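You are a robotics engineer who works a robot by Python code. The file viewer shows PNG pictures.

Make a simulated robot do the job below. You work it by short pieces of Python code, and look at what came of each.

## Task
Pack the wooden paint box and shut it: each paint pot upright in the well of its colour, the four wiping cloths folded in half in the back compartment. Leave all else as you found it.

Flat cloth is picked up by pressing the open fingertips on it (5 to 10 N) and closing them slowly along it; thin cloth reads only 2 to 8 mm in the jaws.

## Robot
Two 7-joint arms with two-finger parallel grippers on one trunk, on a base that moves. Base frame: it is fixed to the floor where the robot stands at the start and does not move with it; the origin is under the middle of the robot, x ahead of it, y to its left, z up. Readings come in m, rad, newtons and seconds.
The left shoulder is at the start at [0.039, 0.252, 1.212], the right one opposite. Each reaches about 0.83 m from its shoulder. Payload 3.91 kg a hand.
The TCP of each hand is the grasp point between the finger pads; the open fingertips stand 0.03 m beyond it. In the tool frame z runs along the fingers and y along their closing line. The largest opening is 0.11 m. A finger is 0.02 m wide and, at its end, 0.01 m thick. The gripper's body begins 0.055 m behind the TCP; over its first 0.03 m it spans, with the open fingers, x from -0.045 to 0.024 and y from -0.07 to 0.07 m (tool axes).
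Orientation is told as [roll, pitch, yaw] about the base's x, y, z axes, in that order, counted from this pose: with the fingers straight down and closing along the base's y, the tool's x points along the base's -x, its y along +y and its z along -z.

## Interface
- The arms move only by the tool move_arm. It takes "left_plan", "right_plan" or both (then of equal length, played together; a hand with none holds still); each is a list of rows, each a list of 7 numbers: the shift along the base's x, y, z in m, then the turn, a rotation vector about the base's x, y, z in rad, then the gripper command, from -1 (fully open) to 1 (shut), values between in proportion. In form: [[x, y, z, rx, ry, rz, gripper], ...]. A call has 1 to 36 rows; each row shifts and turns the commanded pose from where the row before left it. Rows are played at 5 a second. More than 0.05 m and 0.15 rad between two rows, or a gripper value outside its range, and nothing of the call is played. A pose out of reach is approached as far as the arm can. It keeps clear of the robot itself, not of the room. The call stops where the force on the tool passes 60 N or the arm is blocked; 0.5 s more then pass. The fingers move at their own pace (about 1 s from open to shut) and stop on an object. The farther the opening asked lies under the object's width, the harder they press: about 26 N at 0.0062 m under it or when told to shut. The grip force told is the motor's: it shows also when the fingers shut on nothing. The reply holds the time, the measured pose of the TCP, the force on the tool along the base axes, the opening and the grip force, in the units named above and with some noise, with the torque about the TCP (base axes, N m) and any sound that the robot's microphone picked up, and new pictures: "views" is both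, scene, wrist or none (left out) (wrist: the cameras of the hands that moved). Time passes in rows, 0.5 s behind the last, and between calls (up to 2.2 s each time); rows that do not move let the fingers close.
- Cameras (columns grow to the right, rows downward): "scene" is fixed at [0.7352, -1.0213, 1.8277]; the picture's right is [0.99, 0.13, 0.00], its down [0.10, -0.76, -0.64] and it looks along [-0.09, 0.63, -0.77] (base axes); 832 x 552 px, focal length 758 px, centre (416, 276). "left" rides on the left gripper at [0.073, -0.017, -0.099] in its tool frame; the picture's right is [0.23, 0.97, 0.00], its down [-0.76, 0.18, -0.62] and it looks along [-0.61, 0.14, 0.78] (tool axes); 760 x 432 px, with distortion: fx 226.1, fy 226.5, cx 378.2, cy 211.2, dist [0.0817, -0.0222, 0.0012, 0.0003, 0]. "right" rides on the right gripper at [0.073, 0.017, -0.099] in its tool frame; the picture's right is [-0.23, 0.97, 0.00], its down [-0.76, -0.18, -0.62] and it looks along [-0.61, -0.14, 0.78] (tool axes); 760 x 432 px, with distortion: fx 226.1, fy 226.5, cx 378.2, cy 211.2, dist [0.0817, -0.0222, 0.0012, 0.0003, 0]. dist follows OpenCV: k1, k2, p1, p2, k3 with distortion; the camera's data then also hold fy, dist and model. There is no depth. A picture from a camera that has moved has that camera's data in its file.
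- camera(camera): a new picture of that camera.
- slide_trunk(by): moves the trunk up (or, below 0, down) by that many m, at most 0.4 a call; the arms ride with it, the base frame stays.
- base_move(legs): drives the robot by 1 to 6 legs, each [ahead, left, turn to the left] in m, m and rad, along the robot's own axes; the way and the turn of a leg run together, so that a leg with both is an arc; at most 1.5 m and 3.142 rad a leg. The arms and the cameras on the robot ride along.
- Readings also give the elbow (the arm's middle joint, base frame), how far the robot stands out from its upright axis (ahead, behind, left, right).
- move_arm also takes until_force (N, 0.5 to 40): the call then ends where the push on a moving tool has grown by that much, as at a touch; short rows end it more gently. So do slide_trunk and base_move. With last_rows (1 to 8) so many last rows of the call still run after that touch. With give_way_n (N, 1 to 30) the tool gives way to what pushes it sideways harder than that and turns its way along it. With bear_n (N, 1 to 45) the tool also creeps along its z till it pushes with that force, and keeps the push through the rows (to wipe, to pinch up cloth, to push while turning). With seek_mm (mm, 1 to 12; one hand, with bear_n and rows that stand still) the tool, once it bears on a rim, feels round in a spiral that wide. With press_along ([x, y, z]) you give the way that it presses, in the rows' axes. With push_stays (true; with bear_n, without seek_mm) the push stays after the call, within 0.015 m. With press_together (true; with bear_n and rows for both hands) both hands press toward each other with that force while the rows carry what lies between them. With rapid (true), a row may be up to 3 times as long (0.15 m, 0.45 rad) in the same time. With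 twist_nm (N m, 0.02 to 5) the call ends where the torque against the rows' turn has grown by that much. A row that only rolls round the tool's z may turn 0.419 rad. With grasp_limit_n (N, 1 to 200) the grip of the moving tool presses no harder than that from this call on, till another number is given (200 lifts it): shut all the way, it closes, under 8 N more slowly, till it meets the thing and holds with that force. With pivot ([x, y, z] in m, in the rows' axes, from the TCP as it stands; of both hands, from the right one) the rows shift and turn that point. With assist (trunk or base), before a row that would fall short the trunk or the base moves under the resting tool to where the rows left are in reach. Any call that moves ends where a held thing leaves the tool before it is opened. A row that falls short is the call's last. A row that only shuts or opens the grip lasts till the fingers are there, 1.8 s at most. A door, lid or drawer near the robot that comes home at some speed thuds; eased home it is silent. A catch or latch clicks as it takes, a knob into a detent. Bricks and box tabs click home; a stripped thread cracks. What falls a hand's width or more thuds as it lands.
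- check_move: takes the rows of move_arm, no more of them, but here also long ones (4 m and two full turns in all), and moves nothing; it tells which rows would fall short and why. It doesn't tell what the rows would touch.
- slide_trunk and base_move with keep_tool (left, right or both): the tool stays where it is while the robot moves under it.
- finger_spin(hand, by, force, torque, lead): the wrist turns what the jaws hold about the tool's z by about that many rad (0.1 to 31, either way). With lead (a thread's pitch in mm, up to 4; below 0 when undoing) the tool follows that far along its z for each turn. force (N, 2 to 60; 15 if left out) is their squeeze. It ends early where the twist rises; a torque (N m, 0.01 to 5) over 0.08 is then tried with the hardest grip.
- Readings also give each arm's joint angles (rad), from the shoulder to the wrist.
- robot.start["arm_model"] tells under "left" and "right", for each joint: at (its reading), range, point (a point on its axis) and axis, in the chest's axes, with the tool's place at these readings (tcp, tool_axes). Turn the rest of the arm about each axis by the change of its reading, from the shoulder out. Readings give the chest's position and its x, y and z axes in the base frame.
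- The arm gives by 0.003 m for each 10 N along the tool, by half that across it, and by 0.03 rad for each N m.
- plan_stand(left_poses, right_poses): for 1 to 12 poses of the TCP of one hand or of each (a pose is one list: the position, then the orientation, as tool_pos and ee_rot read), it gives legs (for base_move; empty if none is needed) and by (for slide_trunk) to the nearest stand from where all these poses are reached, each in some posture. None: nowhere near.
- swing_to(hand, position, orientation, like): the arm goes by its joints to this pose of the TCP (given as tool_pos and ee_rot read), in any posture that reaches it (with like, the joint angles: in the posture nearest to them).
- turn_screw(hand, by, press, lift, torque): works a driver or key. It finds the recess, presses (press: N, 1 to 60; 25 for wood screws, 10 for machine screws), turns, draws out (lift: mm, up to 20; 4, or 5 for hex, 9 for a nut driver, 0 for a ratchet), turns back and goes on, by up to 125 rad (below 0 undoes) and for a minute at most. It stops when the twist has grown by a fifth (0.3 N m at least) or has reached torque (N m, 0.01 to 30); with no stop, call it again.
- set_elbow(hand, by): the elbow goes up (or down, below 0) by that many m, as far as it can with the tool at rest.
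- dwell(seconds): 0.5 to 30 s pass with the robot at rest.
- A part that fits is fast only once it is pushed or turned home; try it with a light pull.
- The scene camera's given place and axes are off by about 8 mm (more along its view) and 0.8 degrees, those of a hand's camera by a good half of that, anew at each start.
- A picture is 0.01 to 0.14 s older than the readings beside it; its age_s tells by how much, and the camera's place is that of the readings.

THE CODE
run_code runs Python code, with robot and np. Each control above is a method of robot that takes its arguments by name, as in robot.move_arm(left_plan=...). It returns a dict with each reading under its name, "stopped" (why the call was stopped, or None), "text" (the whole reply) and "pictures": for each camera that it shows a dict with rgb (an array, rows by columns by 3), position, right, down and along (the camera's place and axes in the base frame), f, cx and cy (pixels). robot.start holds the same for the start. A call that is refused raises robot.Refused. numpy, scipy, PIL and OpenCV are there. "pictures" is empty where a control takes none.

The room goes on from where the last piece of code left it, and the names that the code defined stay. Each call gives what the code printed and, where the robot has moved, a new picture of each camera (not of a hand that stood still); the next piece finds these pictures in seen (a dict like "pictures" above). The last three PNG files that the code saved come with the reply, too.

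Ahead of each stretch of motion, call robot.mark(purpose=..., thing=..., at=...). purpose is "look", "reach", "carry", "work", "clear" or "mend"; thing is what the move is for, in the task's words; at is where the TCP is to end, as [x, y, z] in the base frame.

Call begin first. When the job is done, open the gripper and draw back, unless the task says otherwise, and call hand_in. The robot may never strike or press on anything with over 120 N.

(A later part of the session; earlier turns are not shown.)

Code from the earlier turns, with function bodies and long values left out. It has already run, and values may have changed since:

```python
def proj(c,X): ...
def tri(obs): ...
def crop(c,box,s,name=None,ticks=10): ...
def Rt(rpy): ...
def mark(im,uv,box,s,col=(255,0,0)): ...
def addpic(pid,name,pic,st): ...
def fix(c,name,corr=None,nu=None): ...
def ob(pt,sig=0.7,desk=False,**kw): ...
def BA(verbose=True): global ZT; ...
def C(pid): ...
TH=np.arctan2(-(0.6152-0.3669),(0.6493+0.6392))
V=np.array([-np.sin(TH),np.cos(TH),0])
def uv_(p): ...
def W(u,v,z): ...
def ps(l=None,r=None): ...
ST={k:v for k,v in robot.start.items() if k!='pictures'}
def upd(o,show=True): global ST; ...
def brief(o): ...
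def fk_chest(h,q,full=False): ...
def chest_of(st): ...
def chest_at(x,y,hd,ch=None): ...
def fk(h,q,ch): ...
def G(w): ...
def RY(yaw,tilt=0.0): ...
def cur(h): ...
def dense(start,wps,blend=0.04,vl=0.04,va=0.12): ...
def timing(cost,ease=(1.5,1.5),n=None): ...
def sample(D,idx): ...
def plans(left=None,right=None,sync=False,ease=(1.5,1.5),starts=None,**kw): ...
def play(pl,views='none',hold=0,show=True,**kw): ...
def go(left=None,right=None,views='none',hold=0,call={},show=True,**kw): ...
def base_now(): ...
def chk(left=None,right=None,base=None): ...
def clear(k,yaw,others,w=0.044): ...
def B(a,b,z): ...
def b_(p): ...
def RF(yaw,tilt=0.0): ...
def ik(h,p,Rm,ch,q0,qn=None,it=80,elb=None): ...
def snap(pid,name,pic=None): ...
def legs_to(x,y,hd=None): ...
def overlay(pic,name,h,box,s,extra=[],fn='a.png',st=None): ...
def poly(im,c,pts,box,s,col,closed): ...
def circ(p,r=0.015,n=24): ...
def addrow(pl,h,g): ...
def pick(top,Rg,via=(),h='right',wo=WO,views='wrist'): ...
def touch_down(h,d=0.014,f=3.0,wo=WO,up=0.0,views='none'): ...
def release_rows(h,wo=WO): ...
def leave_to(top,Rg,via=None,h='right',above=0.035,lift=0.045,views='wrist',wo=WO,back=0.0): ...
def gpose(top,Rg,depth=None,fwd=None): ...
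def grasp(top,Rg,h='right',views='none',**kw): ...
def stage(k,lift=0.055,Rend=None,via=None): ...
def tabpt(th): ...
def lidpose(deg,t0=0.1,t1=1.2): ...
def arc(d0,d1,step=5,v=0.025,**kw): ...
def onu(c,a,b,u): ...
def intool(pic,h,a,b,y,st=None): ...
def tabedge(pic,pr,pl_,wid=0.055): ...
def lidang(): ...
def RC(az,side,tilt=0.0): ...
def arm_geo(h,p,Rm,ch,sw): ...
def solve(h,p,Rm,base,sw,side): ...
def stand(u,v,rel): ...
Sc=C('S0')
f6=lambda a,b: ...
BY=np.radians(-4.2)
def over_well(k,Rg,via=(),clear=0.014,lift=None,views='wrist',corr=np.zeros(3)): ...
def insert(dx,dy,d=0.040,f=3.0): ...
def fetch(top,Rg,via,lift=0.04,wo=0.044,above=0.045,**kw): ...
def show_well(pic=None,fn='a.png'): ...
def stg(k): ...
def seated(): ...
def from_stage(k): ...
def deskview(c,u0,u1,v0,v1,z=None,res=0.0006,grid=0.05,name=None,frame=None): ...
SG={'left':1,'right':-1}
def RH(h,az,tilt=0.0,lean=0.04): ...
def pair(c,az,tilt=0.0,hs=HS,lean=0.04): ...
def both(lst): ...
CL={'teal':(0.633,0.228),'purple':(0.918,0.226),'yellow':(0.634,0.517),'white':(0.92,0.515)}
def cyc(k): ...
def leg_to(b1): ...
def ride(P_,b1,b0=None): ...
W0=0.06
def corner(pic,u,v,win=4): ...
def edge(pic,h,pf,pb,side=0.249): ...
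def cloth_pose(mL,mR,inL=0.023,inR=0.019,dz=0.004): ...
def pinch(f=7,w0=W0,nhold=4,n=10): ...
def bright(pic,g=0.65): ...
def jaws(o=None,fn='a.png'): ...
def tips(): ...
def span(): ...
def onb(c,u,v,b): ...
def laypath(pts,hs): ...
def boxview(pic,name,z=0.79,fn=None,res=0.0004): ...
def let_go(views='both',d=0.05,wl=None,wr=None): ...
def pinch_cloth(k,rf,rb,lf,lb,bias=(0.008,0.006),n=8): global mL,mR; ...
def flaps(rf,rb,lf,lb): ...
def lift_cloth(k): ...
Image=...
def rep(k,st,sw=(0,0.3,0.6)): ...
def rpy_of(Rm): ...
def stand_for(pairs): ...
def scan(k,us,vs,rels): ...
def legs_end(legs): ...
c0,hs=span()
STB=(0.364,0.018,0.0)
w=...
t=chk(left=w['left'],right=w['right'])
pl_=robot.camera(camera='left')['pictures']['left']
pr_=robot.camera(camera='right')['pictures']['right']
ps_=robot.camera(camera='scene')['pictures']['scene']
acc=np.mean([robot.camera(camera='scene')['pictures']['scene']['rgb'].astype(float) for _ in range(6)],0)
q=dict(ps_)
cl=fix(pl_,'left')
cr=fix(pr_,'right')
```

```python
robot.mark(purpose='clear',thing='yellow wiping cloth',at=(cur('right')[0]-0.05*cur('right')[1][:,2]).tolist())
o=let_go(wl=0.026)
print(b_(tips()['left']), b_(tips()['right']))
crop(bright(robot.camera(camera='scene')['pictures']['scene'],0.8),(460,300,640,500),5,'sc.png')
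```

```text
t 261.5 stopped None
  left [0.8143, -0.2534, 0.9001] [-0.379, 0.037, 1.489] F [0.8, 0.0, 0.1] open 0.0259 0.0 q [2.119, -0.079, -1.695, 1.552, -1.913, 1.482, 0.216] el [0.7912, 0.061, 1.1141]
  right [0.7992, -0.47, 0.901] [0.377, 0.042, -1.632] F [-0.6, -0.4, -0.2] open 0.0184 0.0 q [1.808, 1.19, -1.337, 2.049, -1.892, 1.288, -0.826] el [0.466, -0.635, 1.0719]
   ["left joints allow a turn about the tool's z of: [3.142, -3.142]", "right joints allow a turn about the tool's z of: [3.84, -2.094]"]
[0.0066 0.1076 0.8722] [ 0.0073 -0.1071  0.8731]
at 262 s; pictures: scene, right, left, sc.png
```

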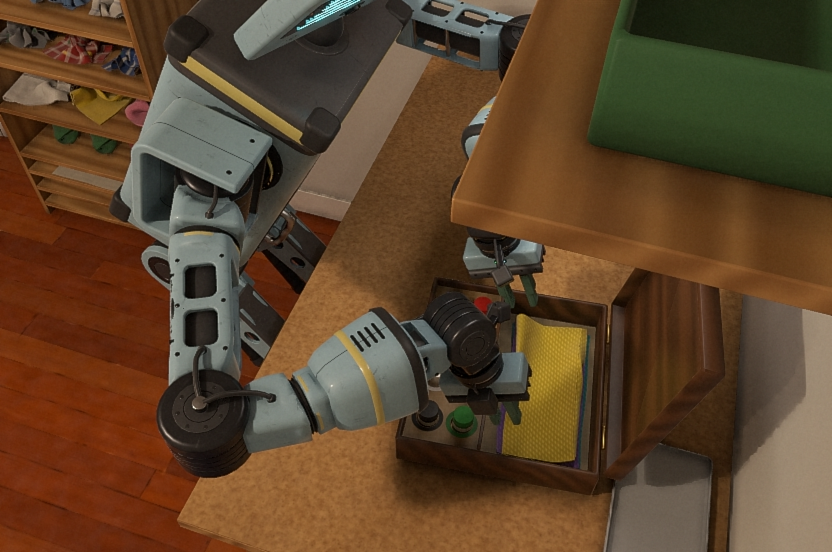

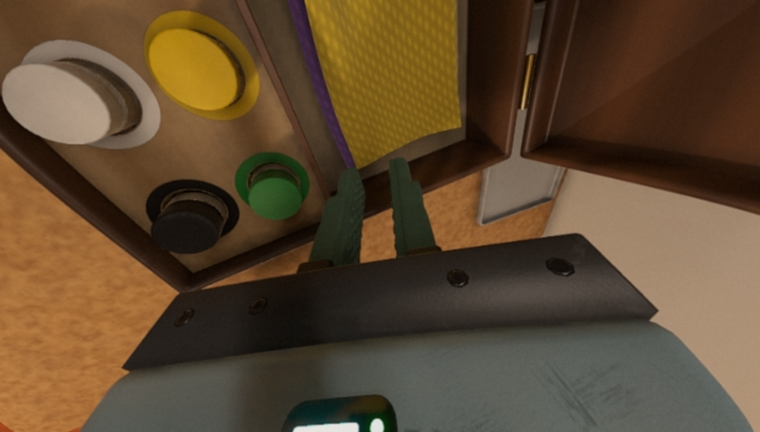

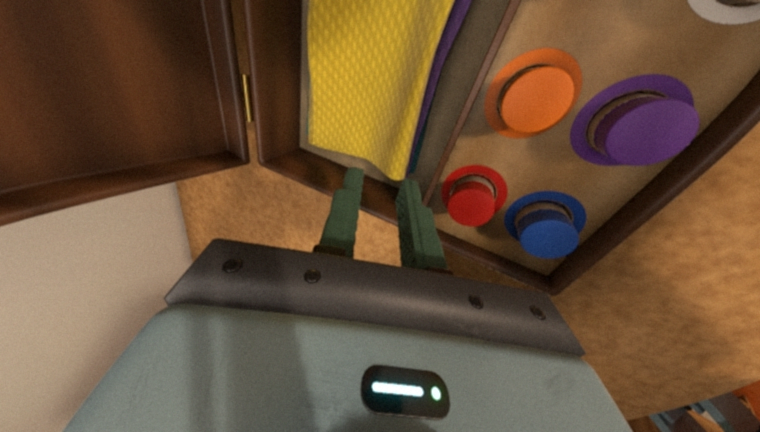

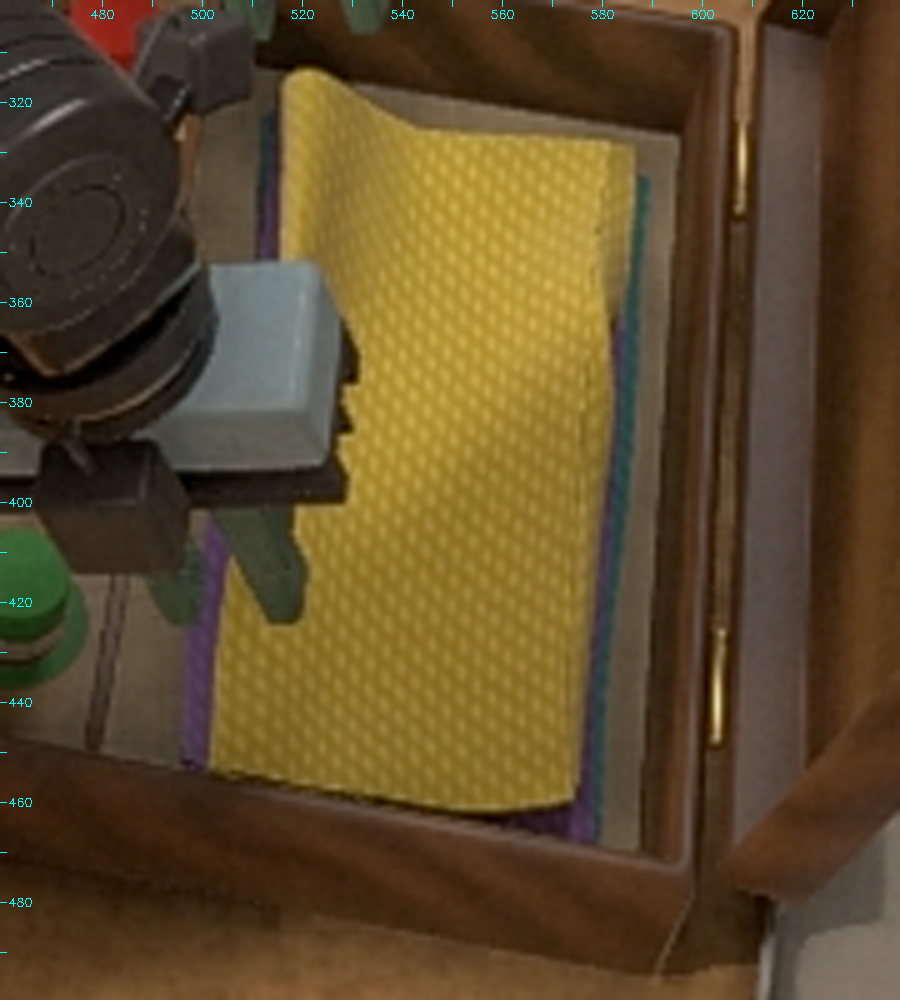

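```python
def avg(cam,n=16):
    ps=[robot.camera(camera=cam)['pictures'][cam] for _ in range(n)]
    q=dict(ps[-1]); q['rgb']=np.mean([p['rgb'].astype(float) for p in ps],0); return q
q=avg('scene',24)
im=q['rgb'][440:475,545:595]; im=np.clip((im/255)**0.5*255,0,255).astype(np.uint8)
Image.fromarray(im).resize((50*22,35*22),Image.BICUBIC).save('a.png')
np.set_printoptions(linewidth=220)
for y in range(457,468): print(y,' '.join('%3d,%3d,%3d|'%tuple(q['rgb'][y,x]) for x in range(568,578)))
im=q['rgb'][320:400,560:600]; im=np.clip((im/255)**0.9*255,0,255).astype(np.uint8)
Image.fromarray(im).resize((40*13,80*13),Image.BICUBIC).save('b.png')
pl_=avg('left',6); pr_=avg('right',6)
for p in(pl_,pr_): p['rgb']=p['rgb'].astype(np.uint8)
Image.fromarray(np.hstack([crop(pr_,(300,0,500,200),4,None,20),crop(pl_,(280,0,480,200),4,None,20)])).save('c.png')
```

```text
457 127, 99, 31| 115, 88, 21| 117, 89, 23| 115, 88, 22| 115, 87, 23| 128,101, 43| 103, 79, 37|  55, 35, 18|  41, 25, 31|  42, 32, 46|
458 130,102, 34| 119, 90, 23| 127, 99, 32| 121, 94, 28| 116, 89, 27| 123, 98, 44| 109, 87, 51|  43, 25, 14|  40, 24, 34|  43, 33, 48|
459 127,100, 35| 122, 95, 31| 140,114, 51| 131,105, 45| 121, 96, 44| 121, 99, 57|  97, 77, 53|  44, 26, 24|  41, 25, 38|  43, 33, 49|
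460 123, 99, 49| 116, 93, 44| 108, 85, 39|  95, 74, 34|  66, 47, 15|  54, 36, 15|  57, 39, 32|  44, 27, 35|  41, 25, 41|  39, 29, 46|
461  55, 36, 10|  53, 35, 12|  41, 23,  3|  36, 20,  4|  27, 11,  2|  28, 12, 11|  37, 21, 29|  49, 32, 47|  42, 27, 45|  38, 28, 44|
462  23,  9,  4|  27, 13, 10|  25, 10, 10|  29, 14, 16|  27, 13, 18|  30, 15, 25|  38, 22, 37|  49, 32, 49|  44, 27, 47|  41, 31, 47|
463  25, 12, 17|  28, 14, 20|  28, 14, 21|  34, 20, 28|  31, 17, 27|  33, 17, 30|  44, 27, 43|  47, 29, 48|  45, 28, 48|  49, 36, 54|
464  29, 15, 22|  27, 14, 21|  27, 13, 21|  31, 17, 26|  32, 17, 28|  33, 16, 30|  48, 30, 47|  51, 32, 52|  50, 31, 52|  55, 39, 58|
465  30, 15, 20|  29, 15, 20|  27, 12, 18|  28, 14, 21|  29, 14, 25|  32, 16, 30|  54, 35, 54|  58, 38, 59|  55, 35, 57|  54, 38, 57|
466  34, 18, 17|  32, 17, 16|  30, 15, 16|  28, 13, 17|  28, 13, 20|  37, 20, 32|  58, 39, 56|  61, 41, 61|  55, 36, 56|  52, 36, 54|
467  68, 50, 42|  63, 45, 37|  56, 39, 33|  46, 29, 25|  39, 22, 22|  44, 26, 31|  53, 33, 43|  59, 39, 52|  55, 36, 50|  52, 37, 49|
at 262 s; pictures: a.png, b.png, c.png
```

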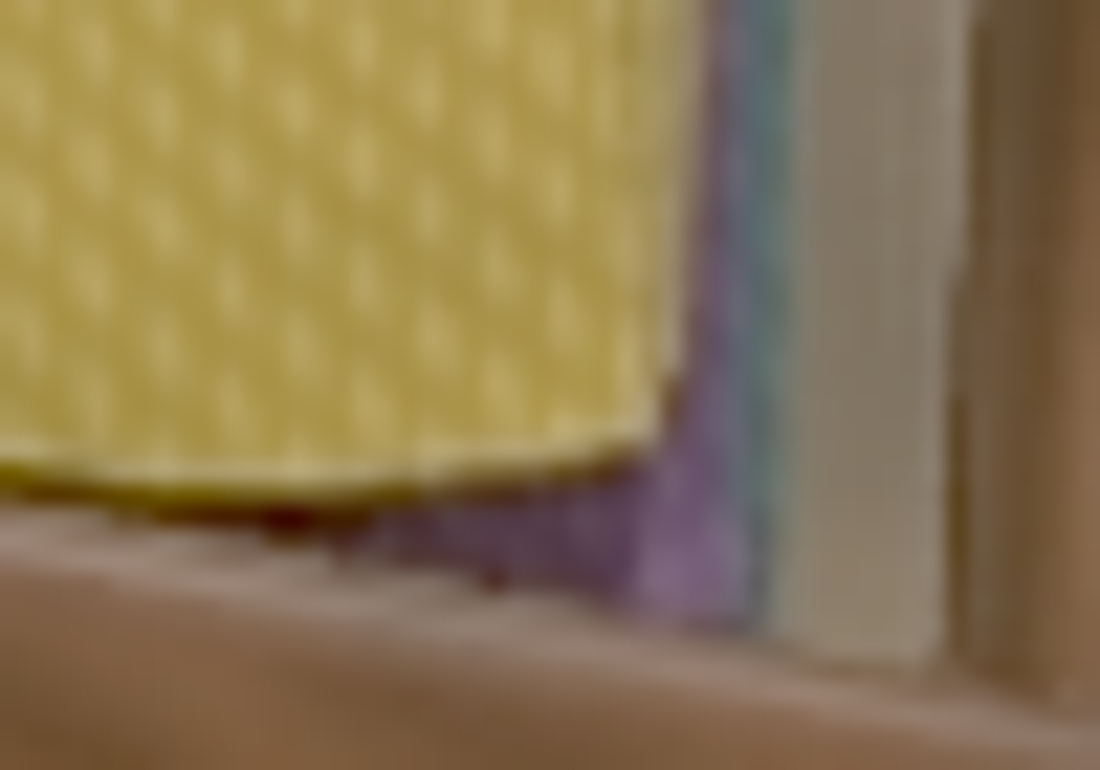

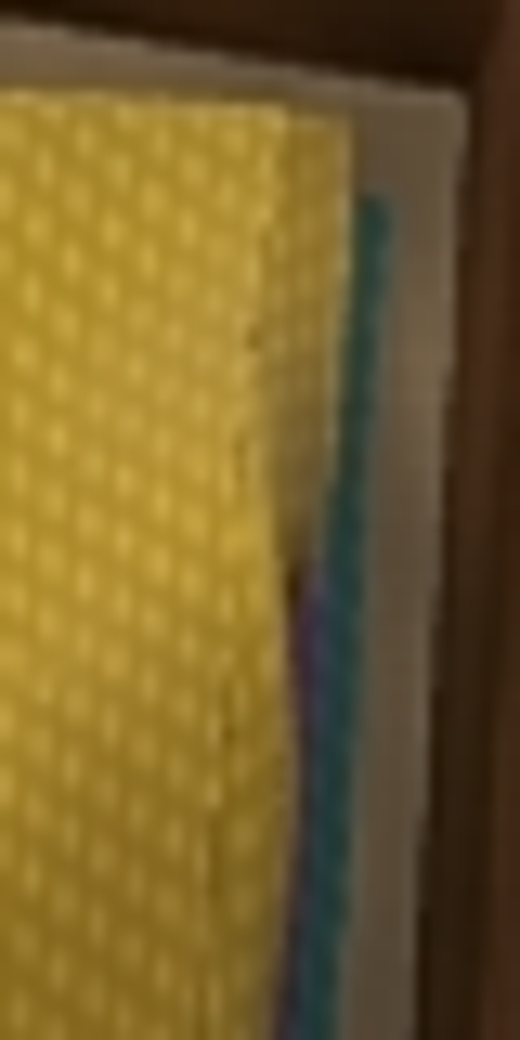

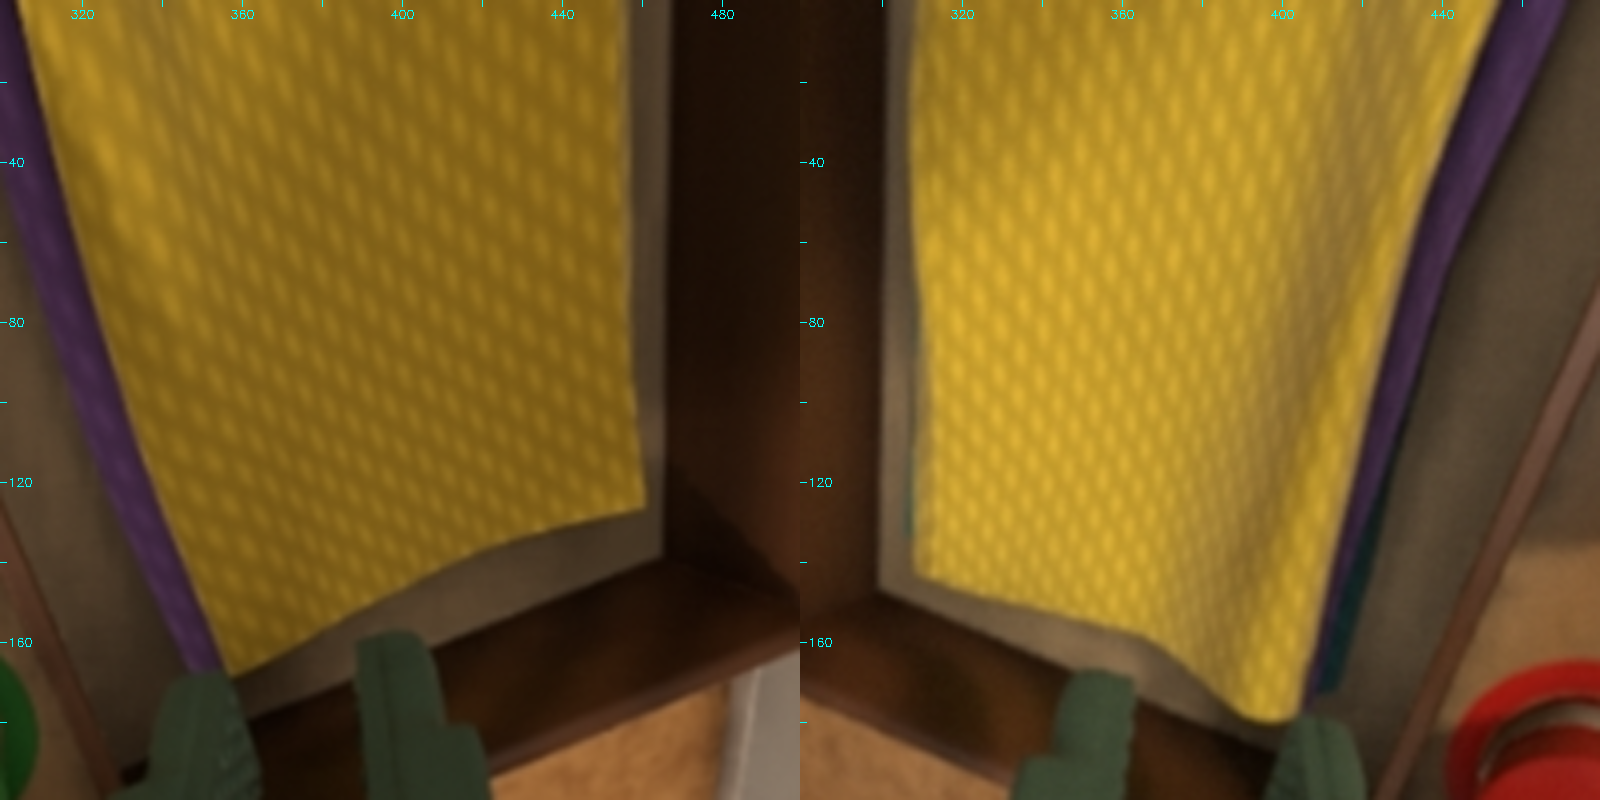

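```python
cl=fix(pl_,'left'); cr=fix(pr_,'right')
for nm,obs in [('right upper hem',[(cr,461,126.5),(Sc,574.5,460)]),('right fold',[(cr,356.5,169),(Sc,501.5,453.5)]),('left upper hem',[(cl,309,143),(Sc,581.5,327.7)]),('left loop',[(cl,399,180),(Sc,520,313.5)])]:
    X,r=tri(obs); print(nm,b_(X),r)
CL['white']=(0.914,0.521)
for st in [(0.364,0.19,0.27),(0.364,0.2,0.3),(0.364,0.18,0.27),(0.364,0.19,0.3),(0.36,0.2,0.32)]:
    u,v=CL['white']
    w=both([(pair(W(u,v,0.865),TH),G(W0),0.03),(pair(W(u+0.008,v+0.004,0.775),TH),G(W0),0.03),(pair(W(u,v,0.84),TH),1,0.03),(pair(W(u-0.02,v-0.02,0.95),TH,0.05),1,0.03)])
    print(st,chk(left=w['left'],right=w['right'],base=stand(*st)))
    ch=chest_at(*stand(*st))
    print('   ',[(h,z,np.round(uv_(g[0]),3).tolist(),round(g[1],3)) for z in(0.779,0.865,0.94) for h in SG for g in [arm_geo(h,*pair(W(u,v,z),TH)[h],ch,0)]])
```

```text
right upper hem [ 0.1129 -0.121   0.8141] [0.0006, 0.0006]
right fold [ 0.0084 -0.1269  0.8046] [0.0007, 0.0007]
left upper hem [0.1118 0.1331 0.798 ] [0.0013, 0.0013]
left loop [0.0056 0.1277 0.8126] [0.0015, 0.0015]
(0.364, 0.19, 0.27) every row is in reach
    [('left', 0.779, [0.611, 0.67], np.float64(0.589)), ('right', 0.779, [0.784, 0.132], np.float64(0.615)), ('left', 0.865, [0.608, 0.68], np.float64(0.58)), ('right', 0.865, [0.794, 0.123], np.float64(0.606)), ('left', 0.94, [0.609, 0.677], np.float64(0.582)), ('right', 0.94, [0.791, 0.125], np.float64(0.608))]
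(0.364, 0.2, 0.3) every row is in reach
    [('left', 0.779, [0.611, 0.671], np.float64(0.593)), ('right', 0.779, [0.802, 0.124], np.float64(0.6)), ('left', 0.865, [0.609, 0.681], np.float64(0.584)), ('right', 0.865, [0.81, 0.116], np.float64(0.591)), ('left', 0.94, [0.609, 0.678], np.float64(0.586)), ('right', 0.94, [0.808, 0.118], np.float64(0.594))]
(0.364, 0.18, 0.27) every row is in reach
    [('left', 0.779, [0.61, 0.661], np.float64(0.592)), ('right', 0.779, [0.775, 0.136], np.float64(0.622)), ('left', 0.865, [0.607, 0.671], np.float64(0.583)), ('right', 0.865, [0.786, 0.126], np.float64(0.614)), ('left', 0.94, [0.608, 0.668], np.float64(0.585)), ('right', 0.94, [0.783, 0.128], np.float64(0.616))]
(0.364, 0.19, 0.3) every row is in reach
    [('left', 0.779, [0.61, 0.662], np.float64(0.596)), ('right', 0.779, [0.796, 0.126], np.float64(0.608)), ('left', 0.865, [0.607, 0.672], np.float64(0.587)), ('right', 0.865, [0.805, 0.118], np.float64(0.599)), ('left', 0.94, [0.608, 0.669], np.float64(0.589)), ('right', 0.94, [0.802, 0.12], np.float64(0.601))]
(0.36, 0.2, 0.32) every row is in reach
    [('left', 0.779, [0.61, 0.66], np.float64(0.602)), ('right', 0.779, [0.804, 0.123], np.float64(0.598)), ('left', 0.865, [0.607, 0.671], np.float64(0.593)), ('right', 0.865, [0.812, 0.116], np.float64(0.589)), ('left', 0.94, [0.608, 0.668], np.float64(0.595)), ('right', 0.94, [0.81, 0.117], np.float64(0.591))]
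at 262 s; pictures: scene
```

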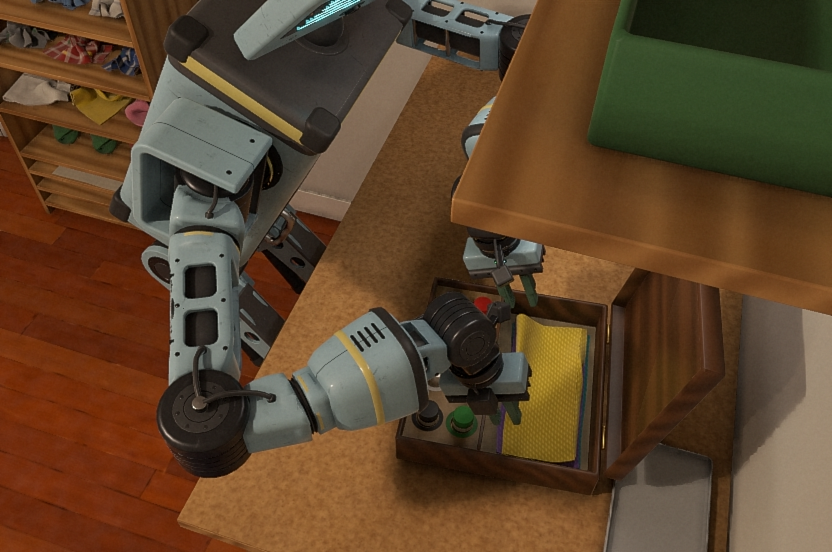

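```python
STW=(0.36,0.195,0.31)
b1=stand(*STW); Hw=pair(W(*CL['white'],0.865),TH); Pr=ride(Hw,b1)
print({h:(uv_(Pr[h][0]),b_(Pr[h][0])) for h in SG})
w=both([(pair(B(-0.002,0.02,0.893),BY,0.32),G(0.028),0.02),(pair(B(0.015,0.16,0.905),BY-0.06,0.2),G(0.04),0.04),(pair(B(0.07,0.30,0.895),BY-0.25,0.06),G(W0),0.042),(Pr,G(W0),0.035)])
print(chk(left=w['left'],right=w['right']))
pl=plans(left=w['left'],right=w['right'],sync=True); print(len(pl['left']), leg_to(b1))
pp={h:cur(h)[0]+np.cumsum(np.array(pl[h])[:,:3],0) for h in SG}
print(np.round(np.linalg.norm(pp['left']-pp['right'],axis=1),3)); print(np.round(np.hstack([[b_(p) for p in pp['right']],[b_(p) for p in pp['left']]]),3))
```

```text
{'left': (array([1.0246, 0.2542]), array([0.212 , 0.4346, 0.895 ])), 'right': (array([0.9584, 0.0524]), array([0.1228, 0.2418, 0.895 ]))}
every row is in reach
14 [0.02364610047283678, 0.1782439140200915, 0.3166288956647828]
[0.216 0.213 0.212 0.212 0.212 0.212 0.212 0.211 0.212 0.212 0.212 0.212 0.212 0.212]
[[-0.005 -0.104  0.905 -0.006  0.112  0.905]
 [-0.009 -0.09   0.917 -0.009  0.123  0.916]
 [-0.009 -0.058  0.924 -0.006  0.154  0.924]
 [-0.005 -0.02   0.928  0.001  0.193  0.928]
 [-0.001  0.019  0.931  0.009  0.231  0.931]
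 [ 0.005  0.058  0.933  0.02   0.269  0.933]
 [ 0.014  0.096  0.932  0.038  0.306  0.932]
 [ 0.024  0.133  0.929  0.059  0.342  0.929]
 [ 0.035  0.17   0.926  0.08   0.377  0.927]
 [ 0.053  0.199  0.921  0.108  0.403  0.921]
 [ 0.073  0.214  0.914  0.139  0.415  0.914]
 [ 0.095  0.227  0.905  0.172  0.424  0.905]
 [ 0.115  0.238  0.898  0.201  0.432  0.898]
 [ 0.123  0.242  0.895  0.212  0.435  0.895]]
at 262 s; pictures: scene
```

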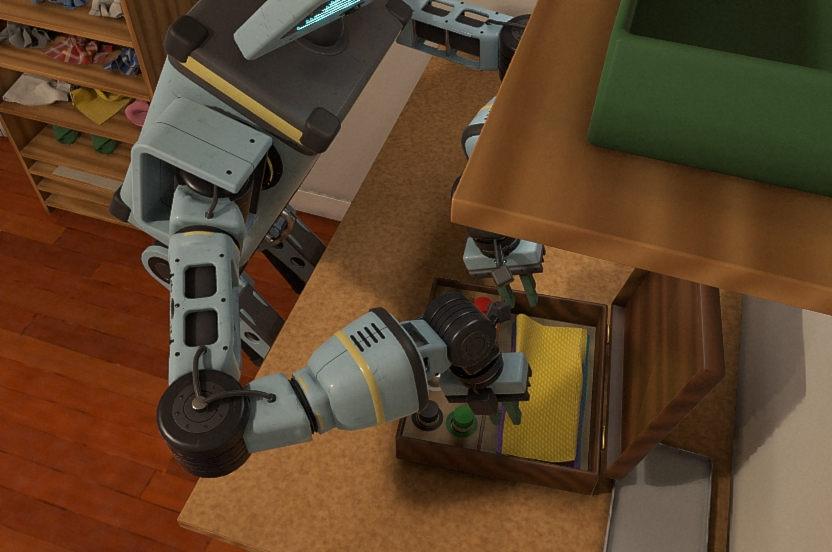

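```python
robot.mark(purpose='reach',thing='white wiping cloth',at=Hw['right'][0].tolist())
o=play(pl,'none')
el=ride({'left':(np.array(ST['left_elbow']),np.eye(3))},base_now(),np.array(b1))['left'][0]; print('left elbow after the drive',uv_(el))
if not o['stopped'] and uv_(el)[1]<0.69:
    o=upd(robot.base_move(legs=[leg_to(b1)]))
print(uv_([*base_now()[:2],0]),base_now()[2]-TH,{h:uv_(tips()[h]) for h in SG},uv_(ST['left_elbow']))
for c in ['left','right']:
    p=robot.camera(camera=c)['pictures'][c]; crop(p,(180,40,600,280),2,f'h_{c}.png')
```

```text
t 264.8 stopped None
  left [1.0544, 0.0559, 0.8954] [0.002, 0.044, 1.058] F [0.4, 0.0, 0.2] open 0.0599 0.1 q [2.056, 0.471, -1.583, 0.991, -1.536, 1.529, -1.368] el [0.807, 0.2422, 1.096]
  right [0.9506, -0.1309, 0.8938] [-0.005, 0.039, -2.079] F [-0.4, -0.4, 0.1] open 0.0601 0.1 q [1.957, -0.04, -1.401, 0.969, -1.759, 1.606, -0.267] el [0.7121, -0.3359, 1.0679]
   ["left joints allow a turn about the tool's z of: [1.571, -4.363]", "right joints allow a turn about the tool's z of: [3.316, -2.618]"]
left elbow after the drive [0.6074 0.6702]
t 266.8 stopped None
  left [1.0143, 0.4426, 0.8948] [-0.002, 0.044, 1.38] F [0.5, 0.9, 0.1] open 0.0599 0.0 q [2.056, 0.475, -1.583, 0.995, -1.536, 1.527, -1.365] el [0.7209, 0.541, 1.0962]
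  right [0.9748, 0.2324, 0.8939] [-0.002, 0.037, -1.758] F [-0.3, 0.0, -0.2] open 0.0601 0.0 q [1.957, -0.04, -1.401, 0.972, -1.761, 1.606, -0.265] el [0.8129, -0.0389, 1.068]
[0.3616 0.19  ] 0.3123711043352172 {'left': array([0.9123, 0.6252]), 'right': array([0.9132, 0.4138])} [0.6055 0.6676]
at 267 s; pictures: scene, right, left, h_left.png, h_right.png
```

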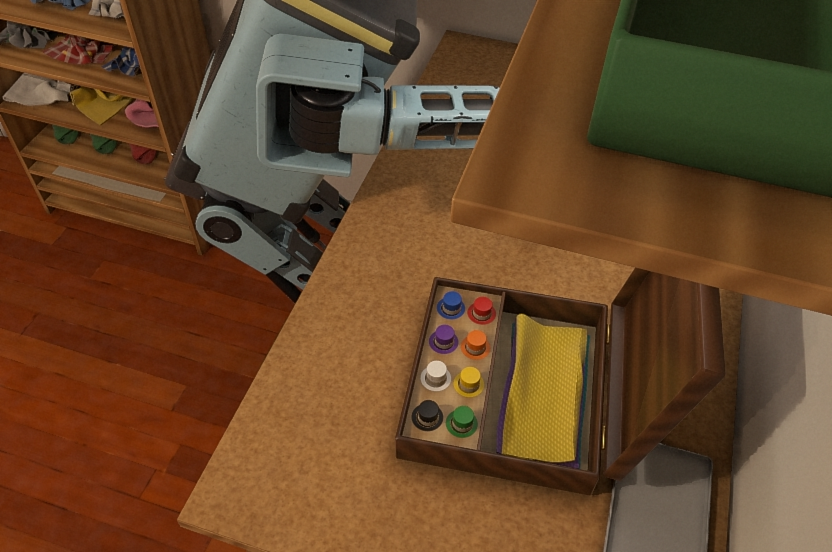

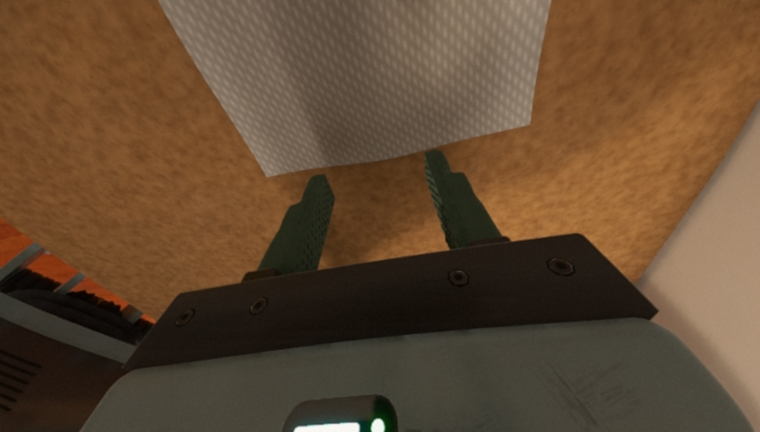

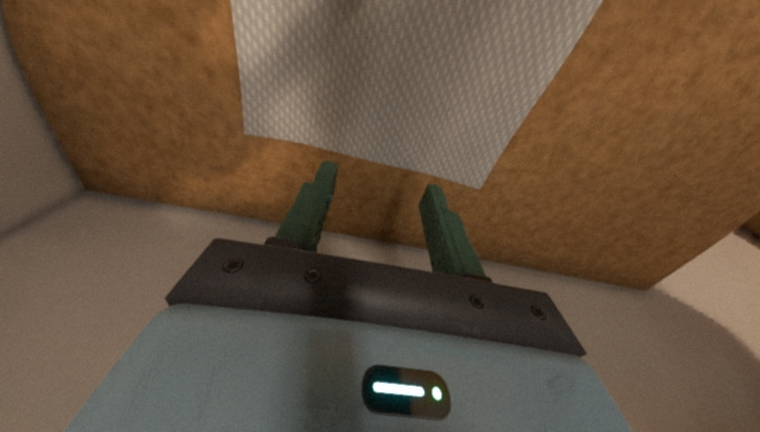

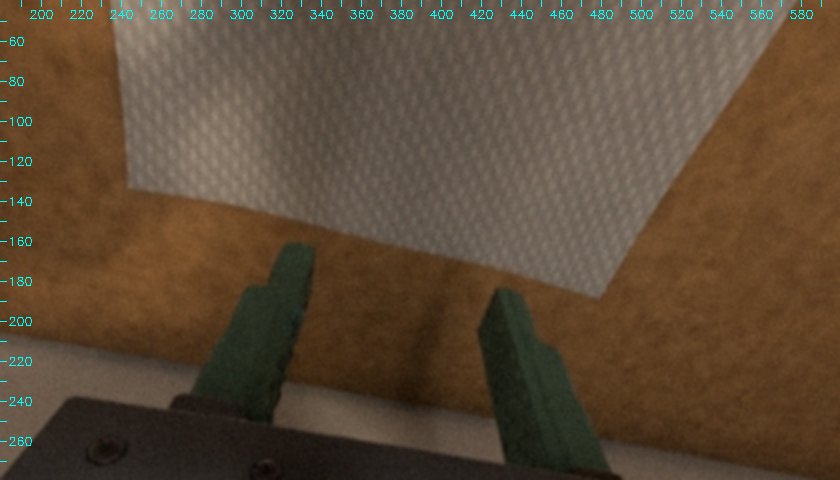

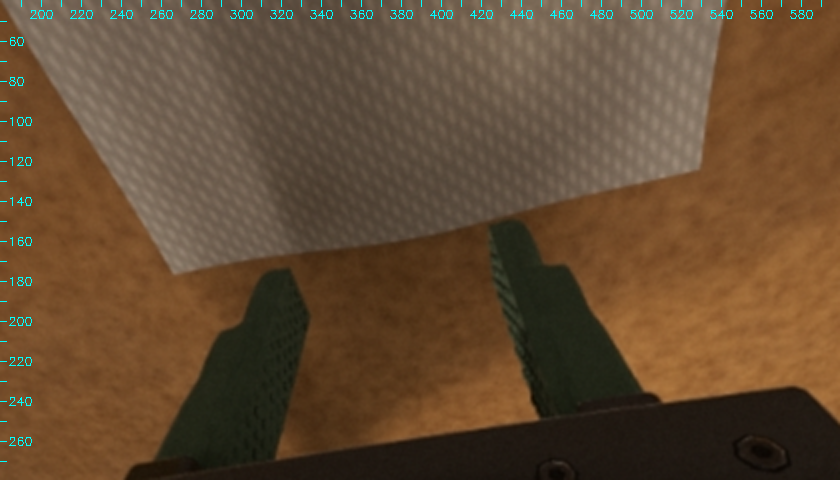

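```python
o=pinch_cloth('white',(266.5,177),(529.5,124),(480,188.5),(243.5,133.5),bias=(0.0055,0.0035))
print({h:(uv_(tips()[h]),tips()[h][2]) for h in SG})
for c in ['left','right']:
    p=robot.camera(camera=c)['pictures'][c]; crop(bright(p,0.8),(200,100,560,280),3,f'h_{c}.png')
```

```text
right [266.2087 177.2397] [528.9698 124.0447] at ZT [0.791  0.3952] [1.0416 0.3919] len 0.2506 z 0.7823 mid [0.9164 0.3941] dir -0.7501418819055556
left [478.0729 189.0977] [243.5126 134.063 ] at ZT [0.7938 0.6505] [1.0376 0.647 ] len 0.2438 z 0.7763 mid [0.9154 0.6509] dir -0.8256949316450571
span 0.21680415632349848
t 272.9 stopped None
  left [1.0238, 0.4396, 0.8086] [-0.005, 0.038, 1.379] F [2.8, -0.4, 6.4] open 0.0023 26.0 q [1.92, 0.398, -1.602, 0.841, -1.581, 1.389, -1.443] el [0.7291, 0.5156, 1.0519]
  right [0.9816, 0.2288, 0.8149] [0.0, 0.046, -1.759] F [-0.2, 0.5, 7.4] open 0.0117 23.8 q [1.845, -0.07, -1.463, 0.864, -1.817, 1.468, -0.332] el [0.803, -0.0309, 1.0301]
   ["left joints allow a turn about the tool's z of: [1.571, -4.363]", "right joints allow a turn about the tool's z of: [3.316, -2.618]"]
{'left': (array([0.9223, 0.6242]), np.float64(0.7786220321222074)), 'right': (array([0.9206, 0.4118]), np.float64(0.7849317344035747))}
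at 273 s; pictures: scene, right, left, h_left.png, h_right.png
```

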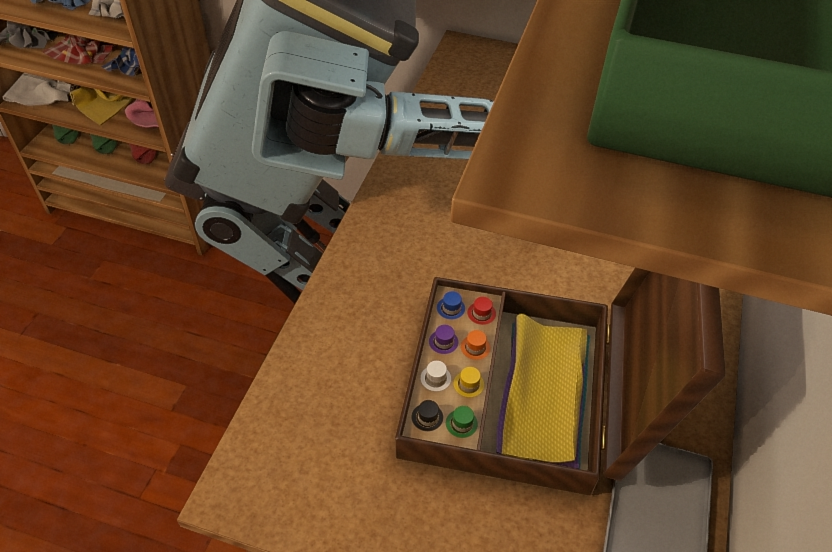

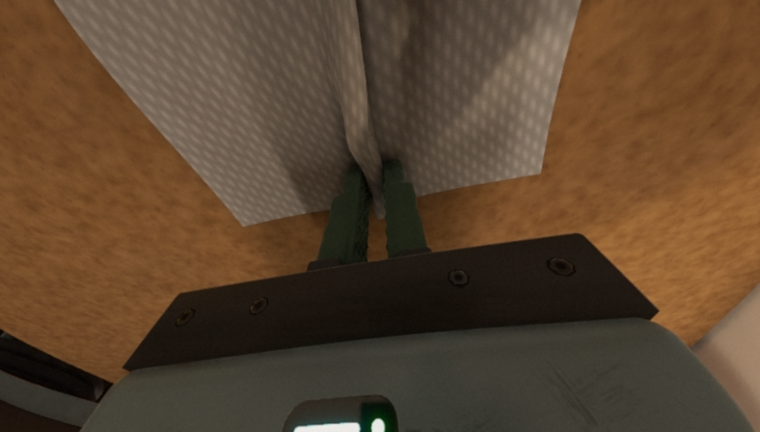

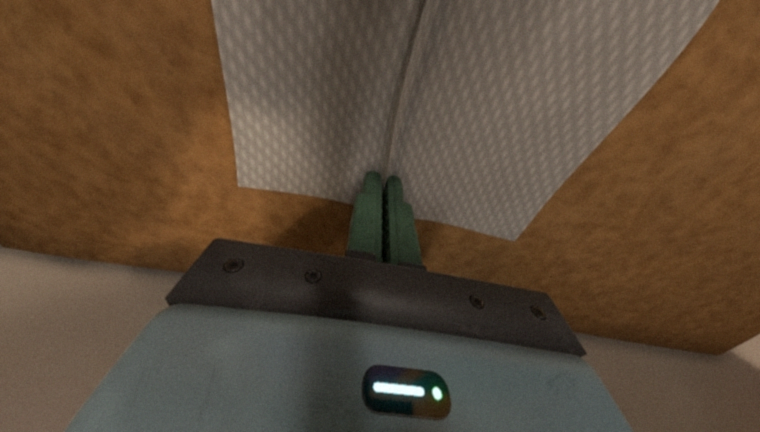

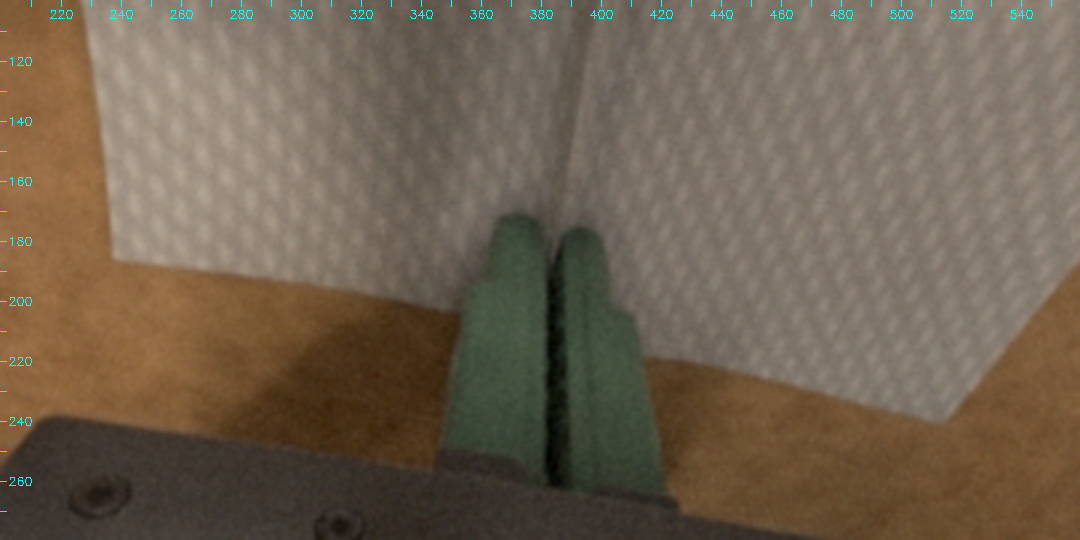

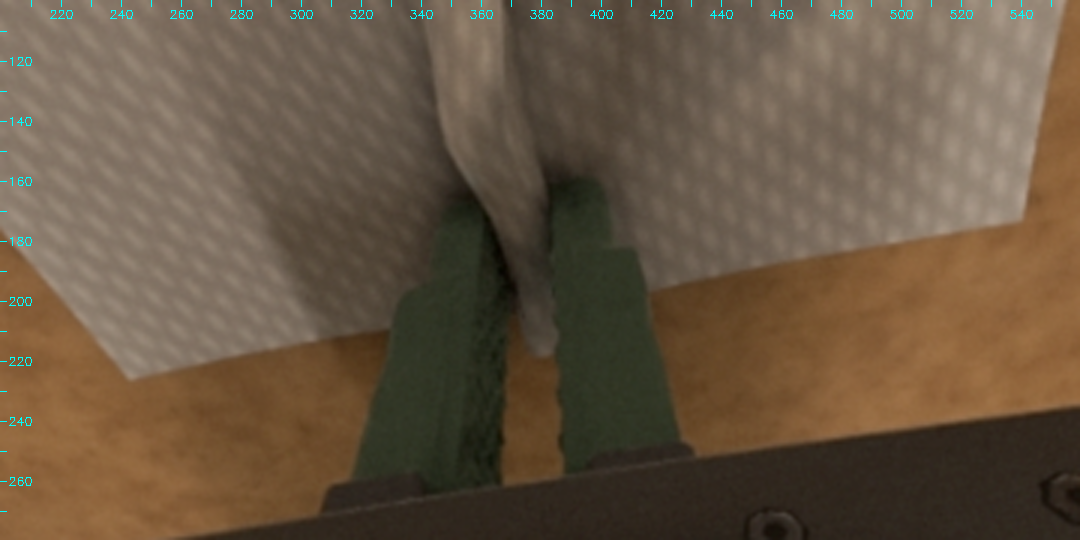

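```python
flaps((243,226),(540.5,173.5),(515,240.5),(237.5,186))
jaws()
```

```text
right front 0.1036 back 0.0983 mid 0.9163988841898512
left front 0.1184 back 0.0925 mid 0.9103411089708695
at 273 s; pictures: a.png
```

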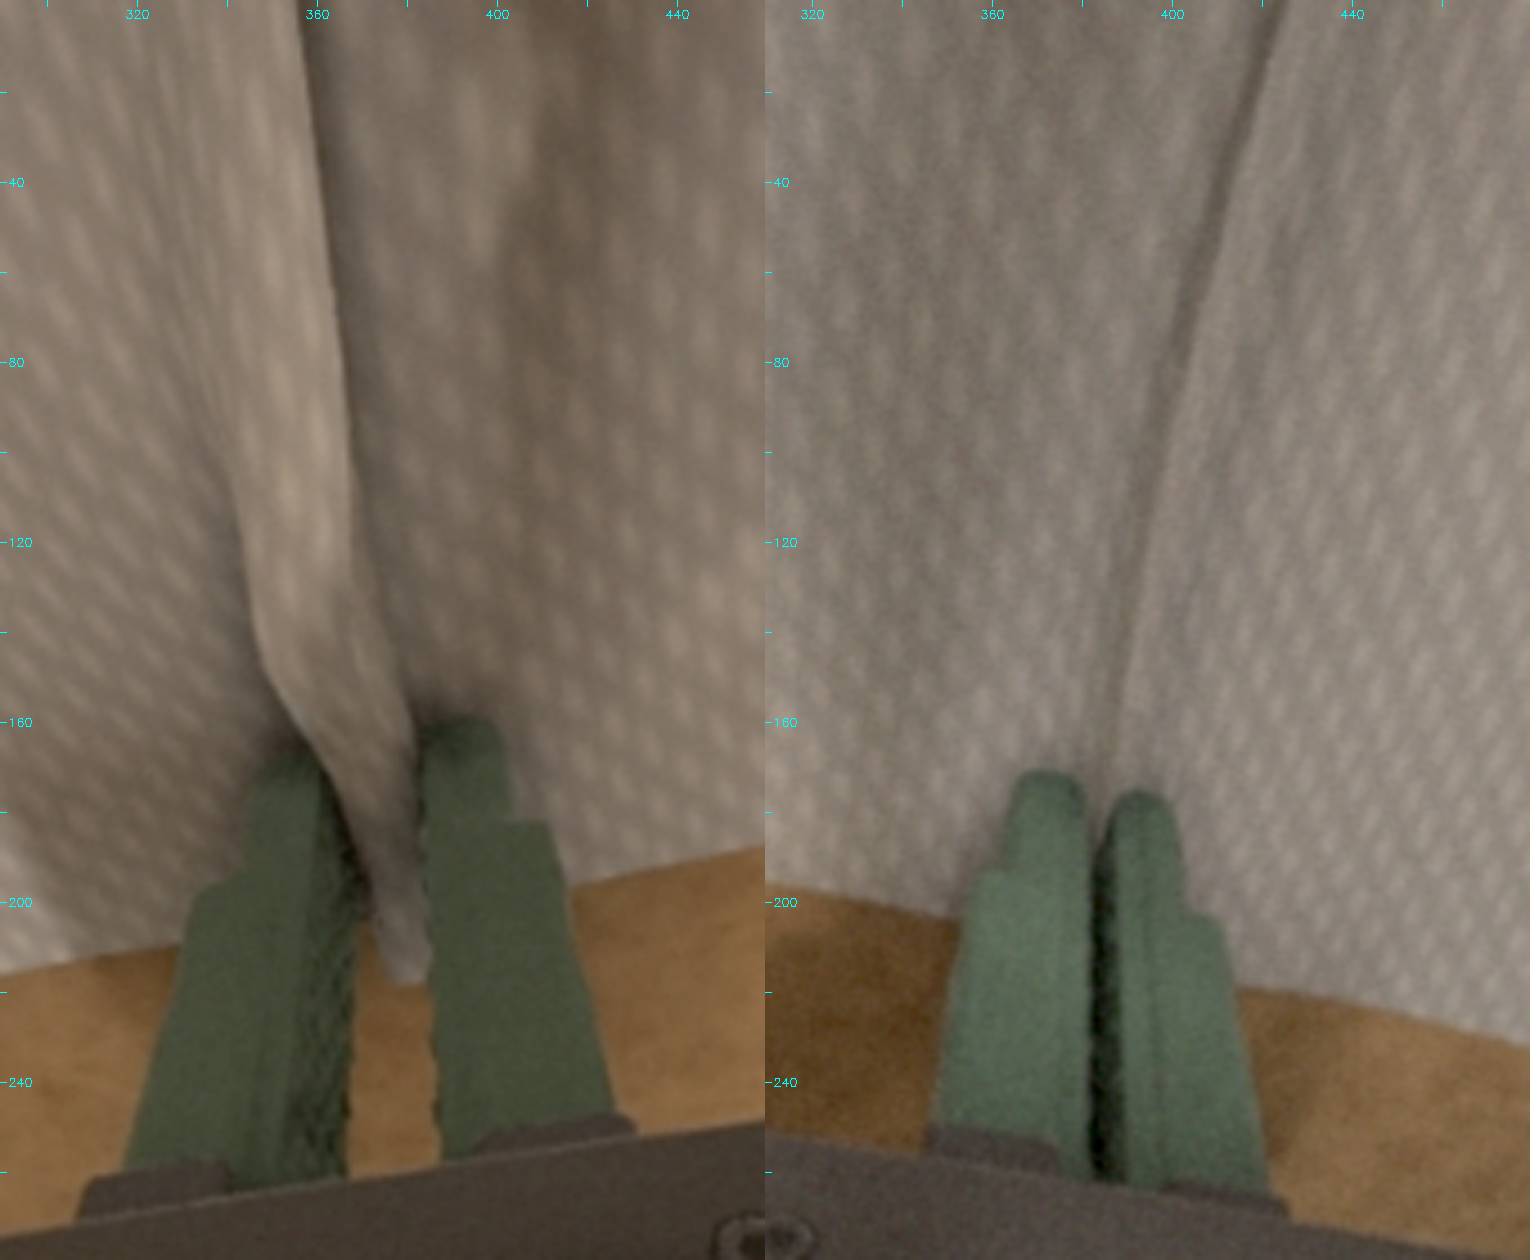

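```python
o=lift_cloth('white')
```

```text
t 275.3 stopped None
  left [1.0221, 0.4411, 0.855] [0.002, 0.042, 1.379] F [0.4, 0.0, 0.2] open 0.0023 26.2 q [1.99, 0.431, -1.585, 0.908, -1.564, 1.471, -1.41] el [0.7269, 0.5271, 1.0749]
  right [0.9825, 0.2282, 0.8608] [0.0, 0.044, -1.759] F [-0.2, 0.0, -0.1] open 0.0115 23.1 q [1.915, -0.051, -1.431, 0.918, -1.782, 1.543, -0.304] el [0.8101, -0.0371, 1.053]
   ["left joints allow a turn about the tool's z of: [1.571, -4.363]", "right joints allow a turn about the tool's z of: [3.316, -2.618]"]
at 275 s; pictures: scene, right, left
```

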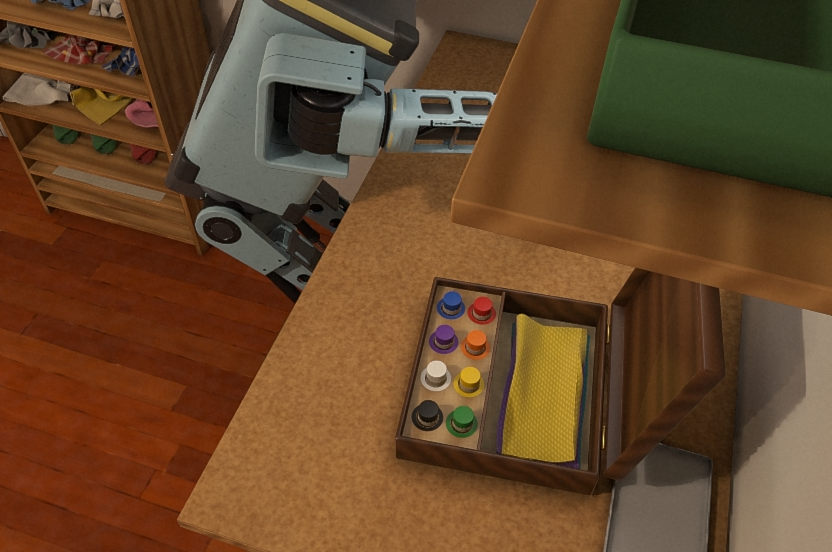

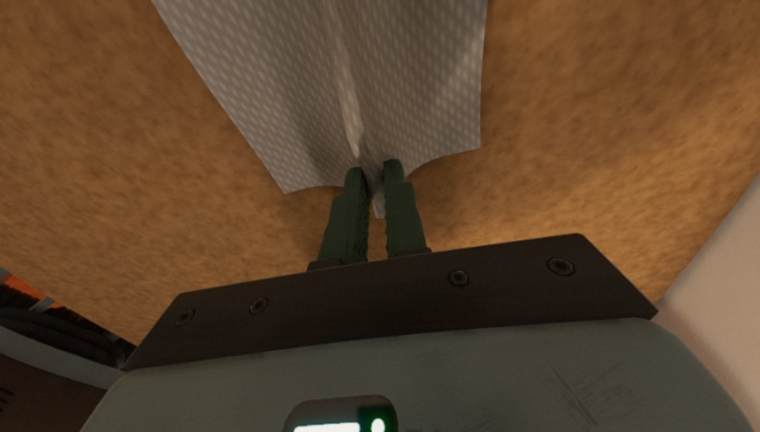

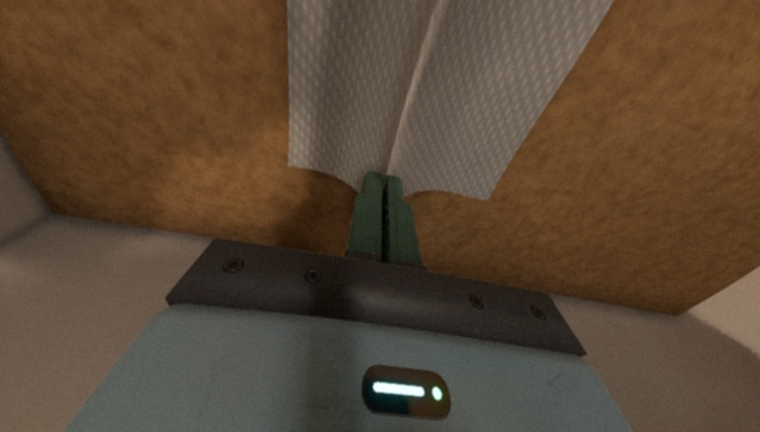

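```python
c0,hs=span(); print(uv_(c0),c0[2],hs)
u0,v0=uv_(c0)
P1=pair(c0+[0,0,0.05]-0.004*V,TH,0.0,hs); P2=pair(W(u0-0.022,v0-0.035,0.975),TH+0.04,0.08,hs)
w=both([(P1,1,0.018),(P2,1,0.026)])
t=chk(left=w['left'],right=w['right']); print(t)
ch=chest_at(*base_now())
ev=[uv_(arm_geo('left',*P_['left'],ch,0)[0])[1] for P_ in(P1,P2)]; print(ev)
Pb=ride(P2,base_now(),np.array(stand(*STB))); print({h:b_(Pb[h][0]) for h in SG})
if 'every row' in t and max(ev)<0.69:
    o=go(left=w['left'],right=w['right'],sync=True)
    if not o['stopped']:
        o=upd(robot.base_move(legs=[leg_to(stand(*STB))]))
print(uv_([*base_now()[:2],0]),base_now()[2]-TH,{h:b_(tips()[h]) for h in SG})
```

```text
[0.9208 0.5183] 0.8279277756864294 0.10698643927442192
every row is in reach
[np.float64(0.6614975899265533), np.float64(0.6888221944508311)]
{'left': array([0.1758, 0.4208, 1.0049]), 'right': array([0.0939, 0.2206, 1.0049])}
t 277.5 stopped None
  left [0.9875, 0.4116, 1.0042] [-0.08, 0.038, 1.419] F [0.2, -0.2, 0.2] open 0.0023 26.0 q [2.203, 0.559, -1.499, 1.258, -1.515, 1.642, -1.134] el [0.704, 0.5638, 1.143]
  right [0.9545, 0.1981, 1.005] [0.077, 0.034, -1.724] F [0.0, 0.1, -0.1] open 0.0115 23.8 q [2.121, 0.089, -1.337, 1.239, -1.688, 1.763, -0.161] el [0.822, -0.0829, 1.124]
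   ["left joints allow a turn about the tool's z of: [1.745, -4.189]", "right joints allow a turn about the tool's z of: [3.142, -2.793]"]
t 279.8 stopped None
  left [1.0175, 0.0467, 1.004] [-0.082, 0.038, 1.107] F [0.4, -0.2, -0.2] open 0.0023 26.4 q [2.203, 0.559, -1.497, 1.258, -1.515, 1.641, -1.133] el [0.795, 0.2781, 1.1431]
  right [0.9206, -0.1463, 1.0047] [0.077, 0.032, -2.037] F [-0.1, 0.2, 0.0] open 0.0115 23.8 q [2.119, 0.089, -1.337, 1.237, -1.688, 1.761, -0.162] el [0.7071, -0.373, 1.124]
[0.3637 0.0204] 0.0023711043352171723 {'left': array([0.178 , 0.4209, 0.9741]), 'right': array([0.0961, 0.2233, 0.9748])}
at 280 s; pictures: scene, right, left
```

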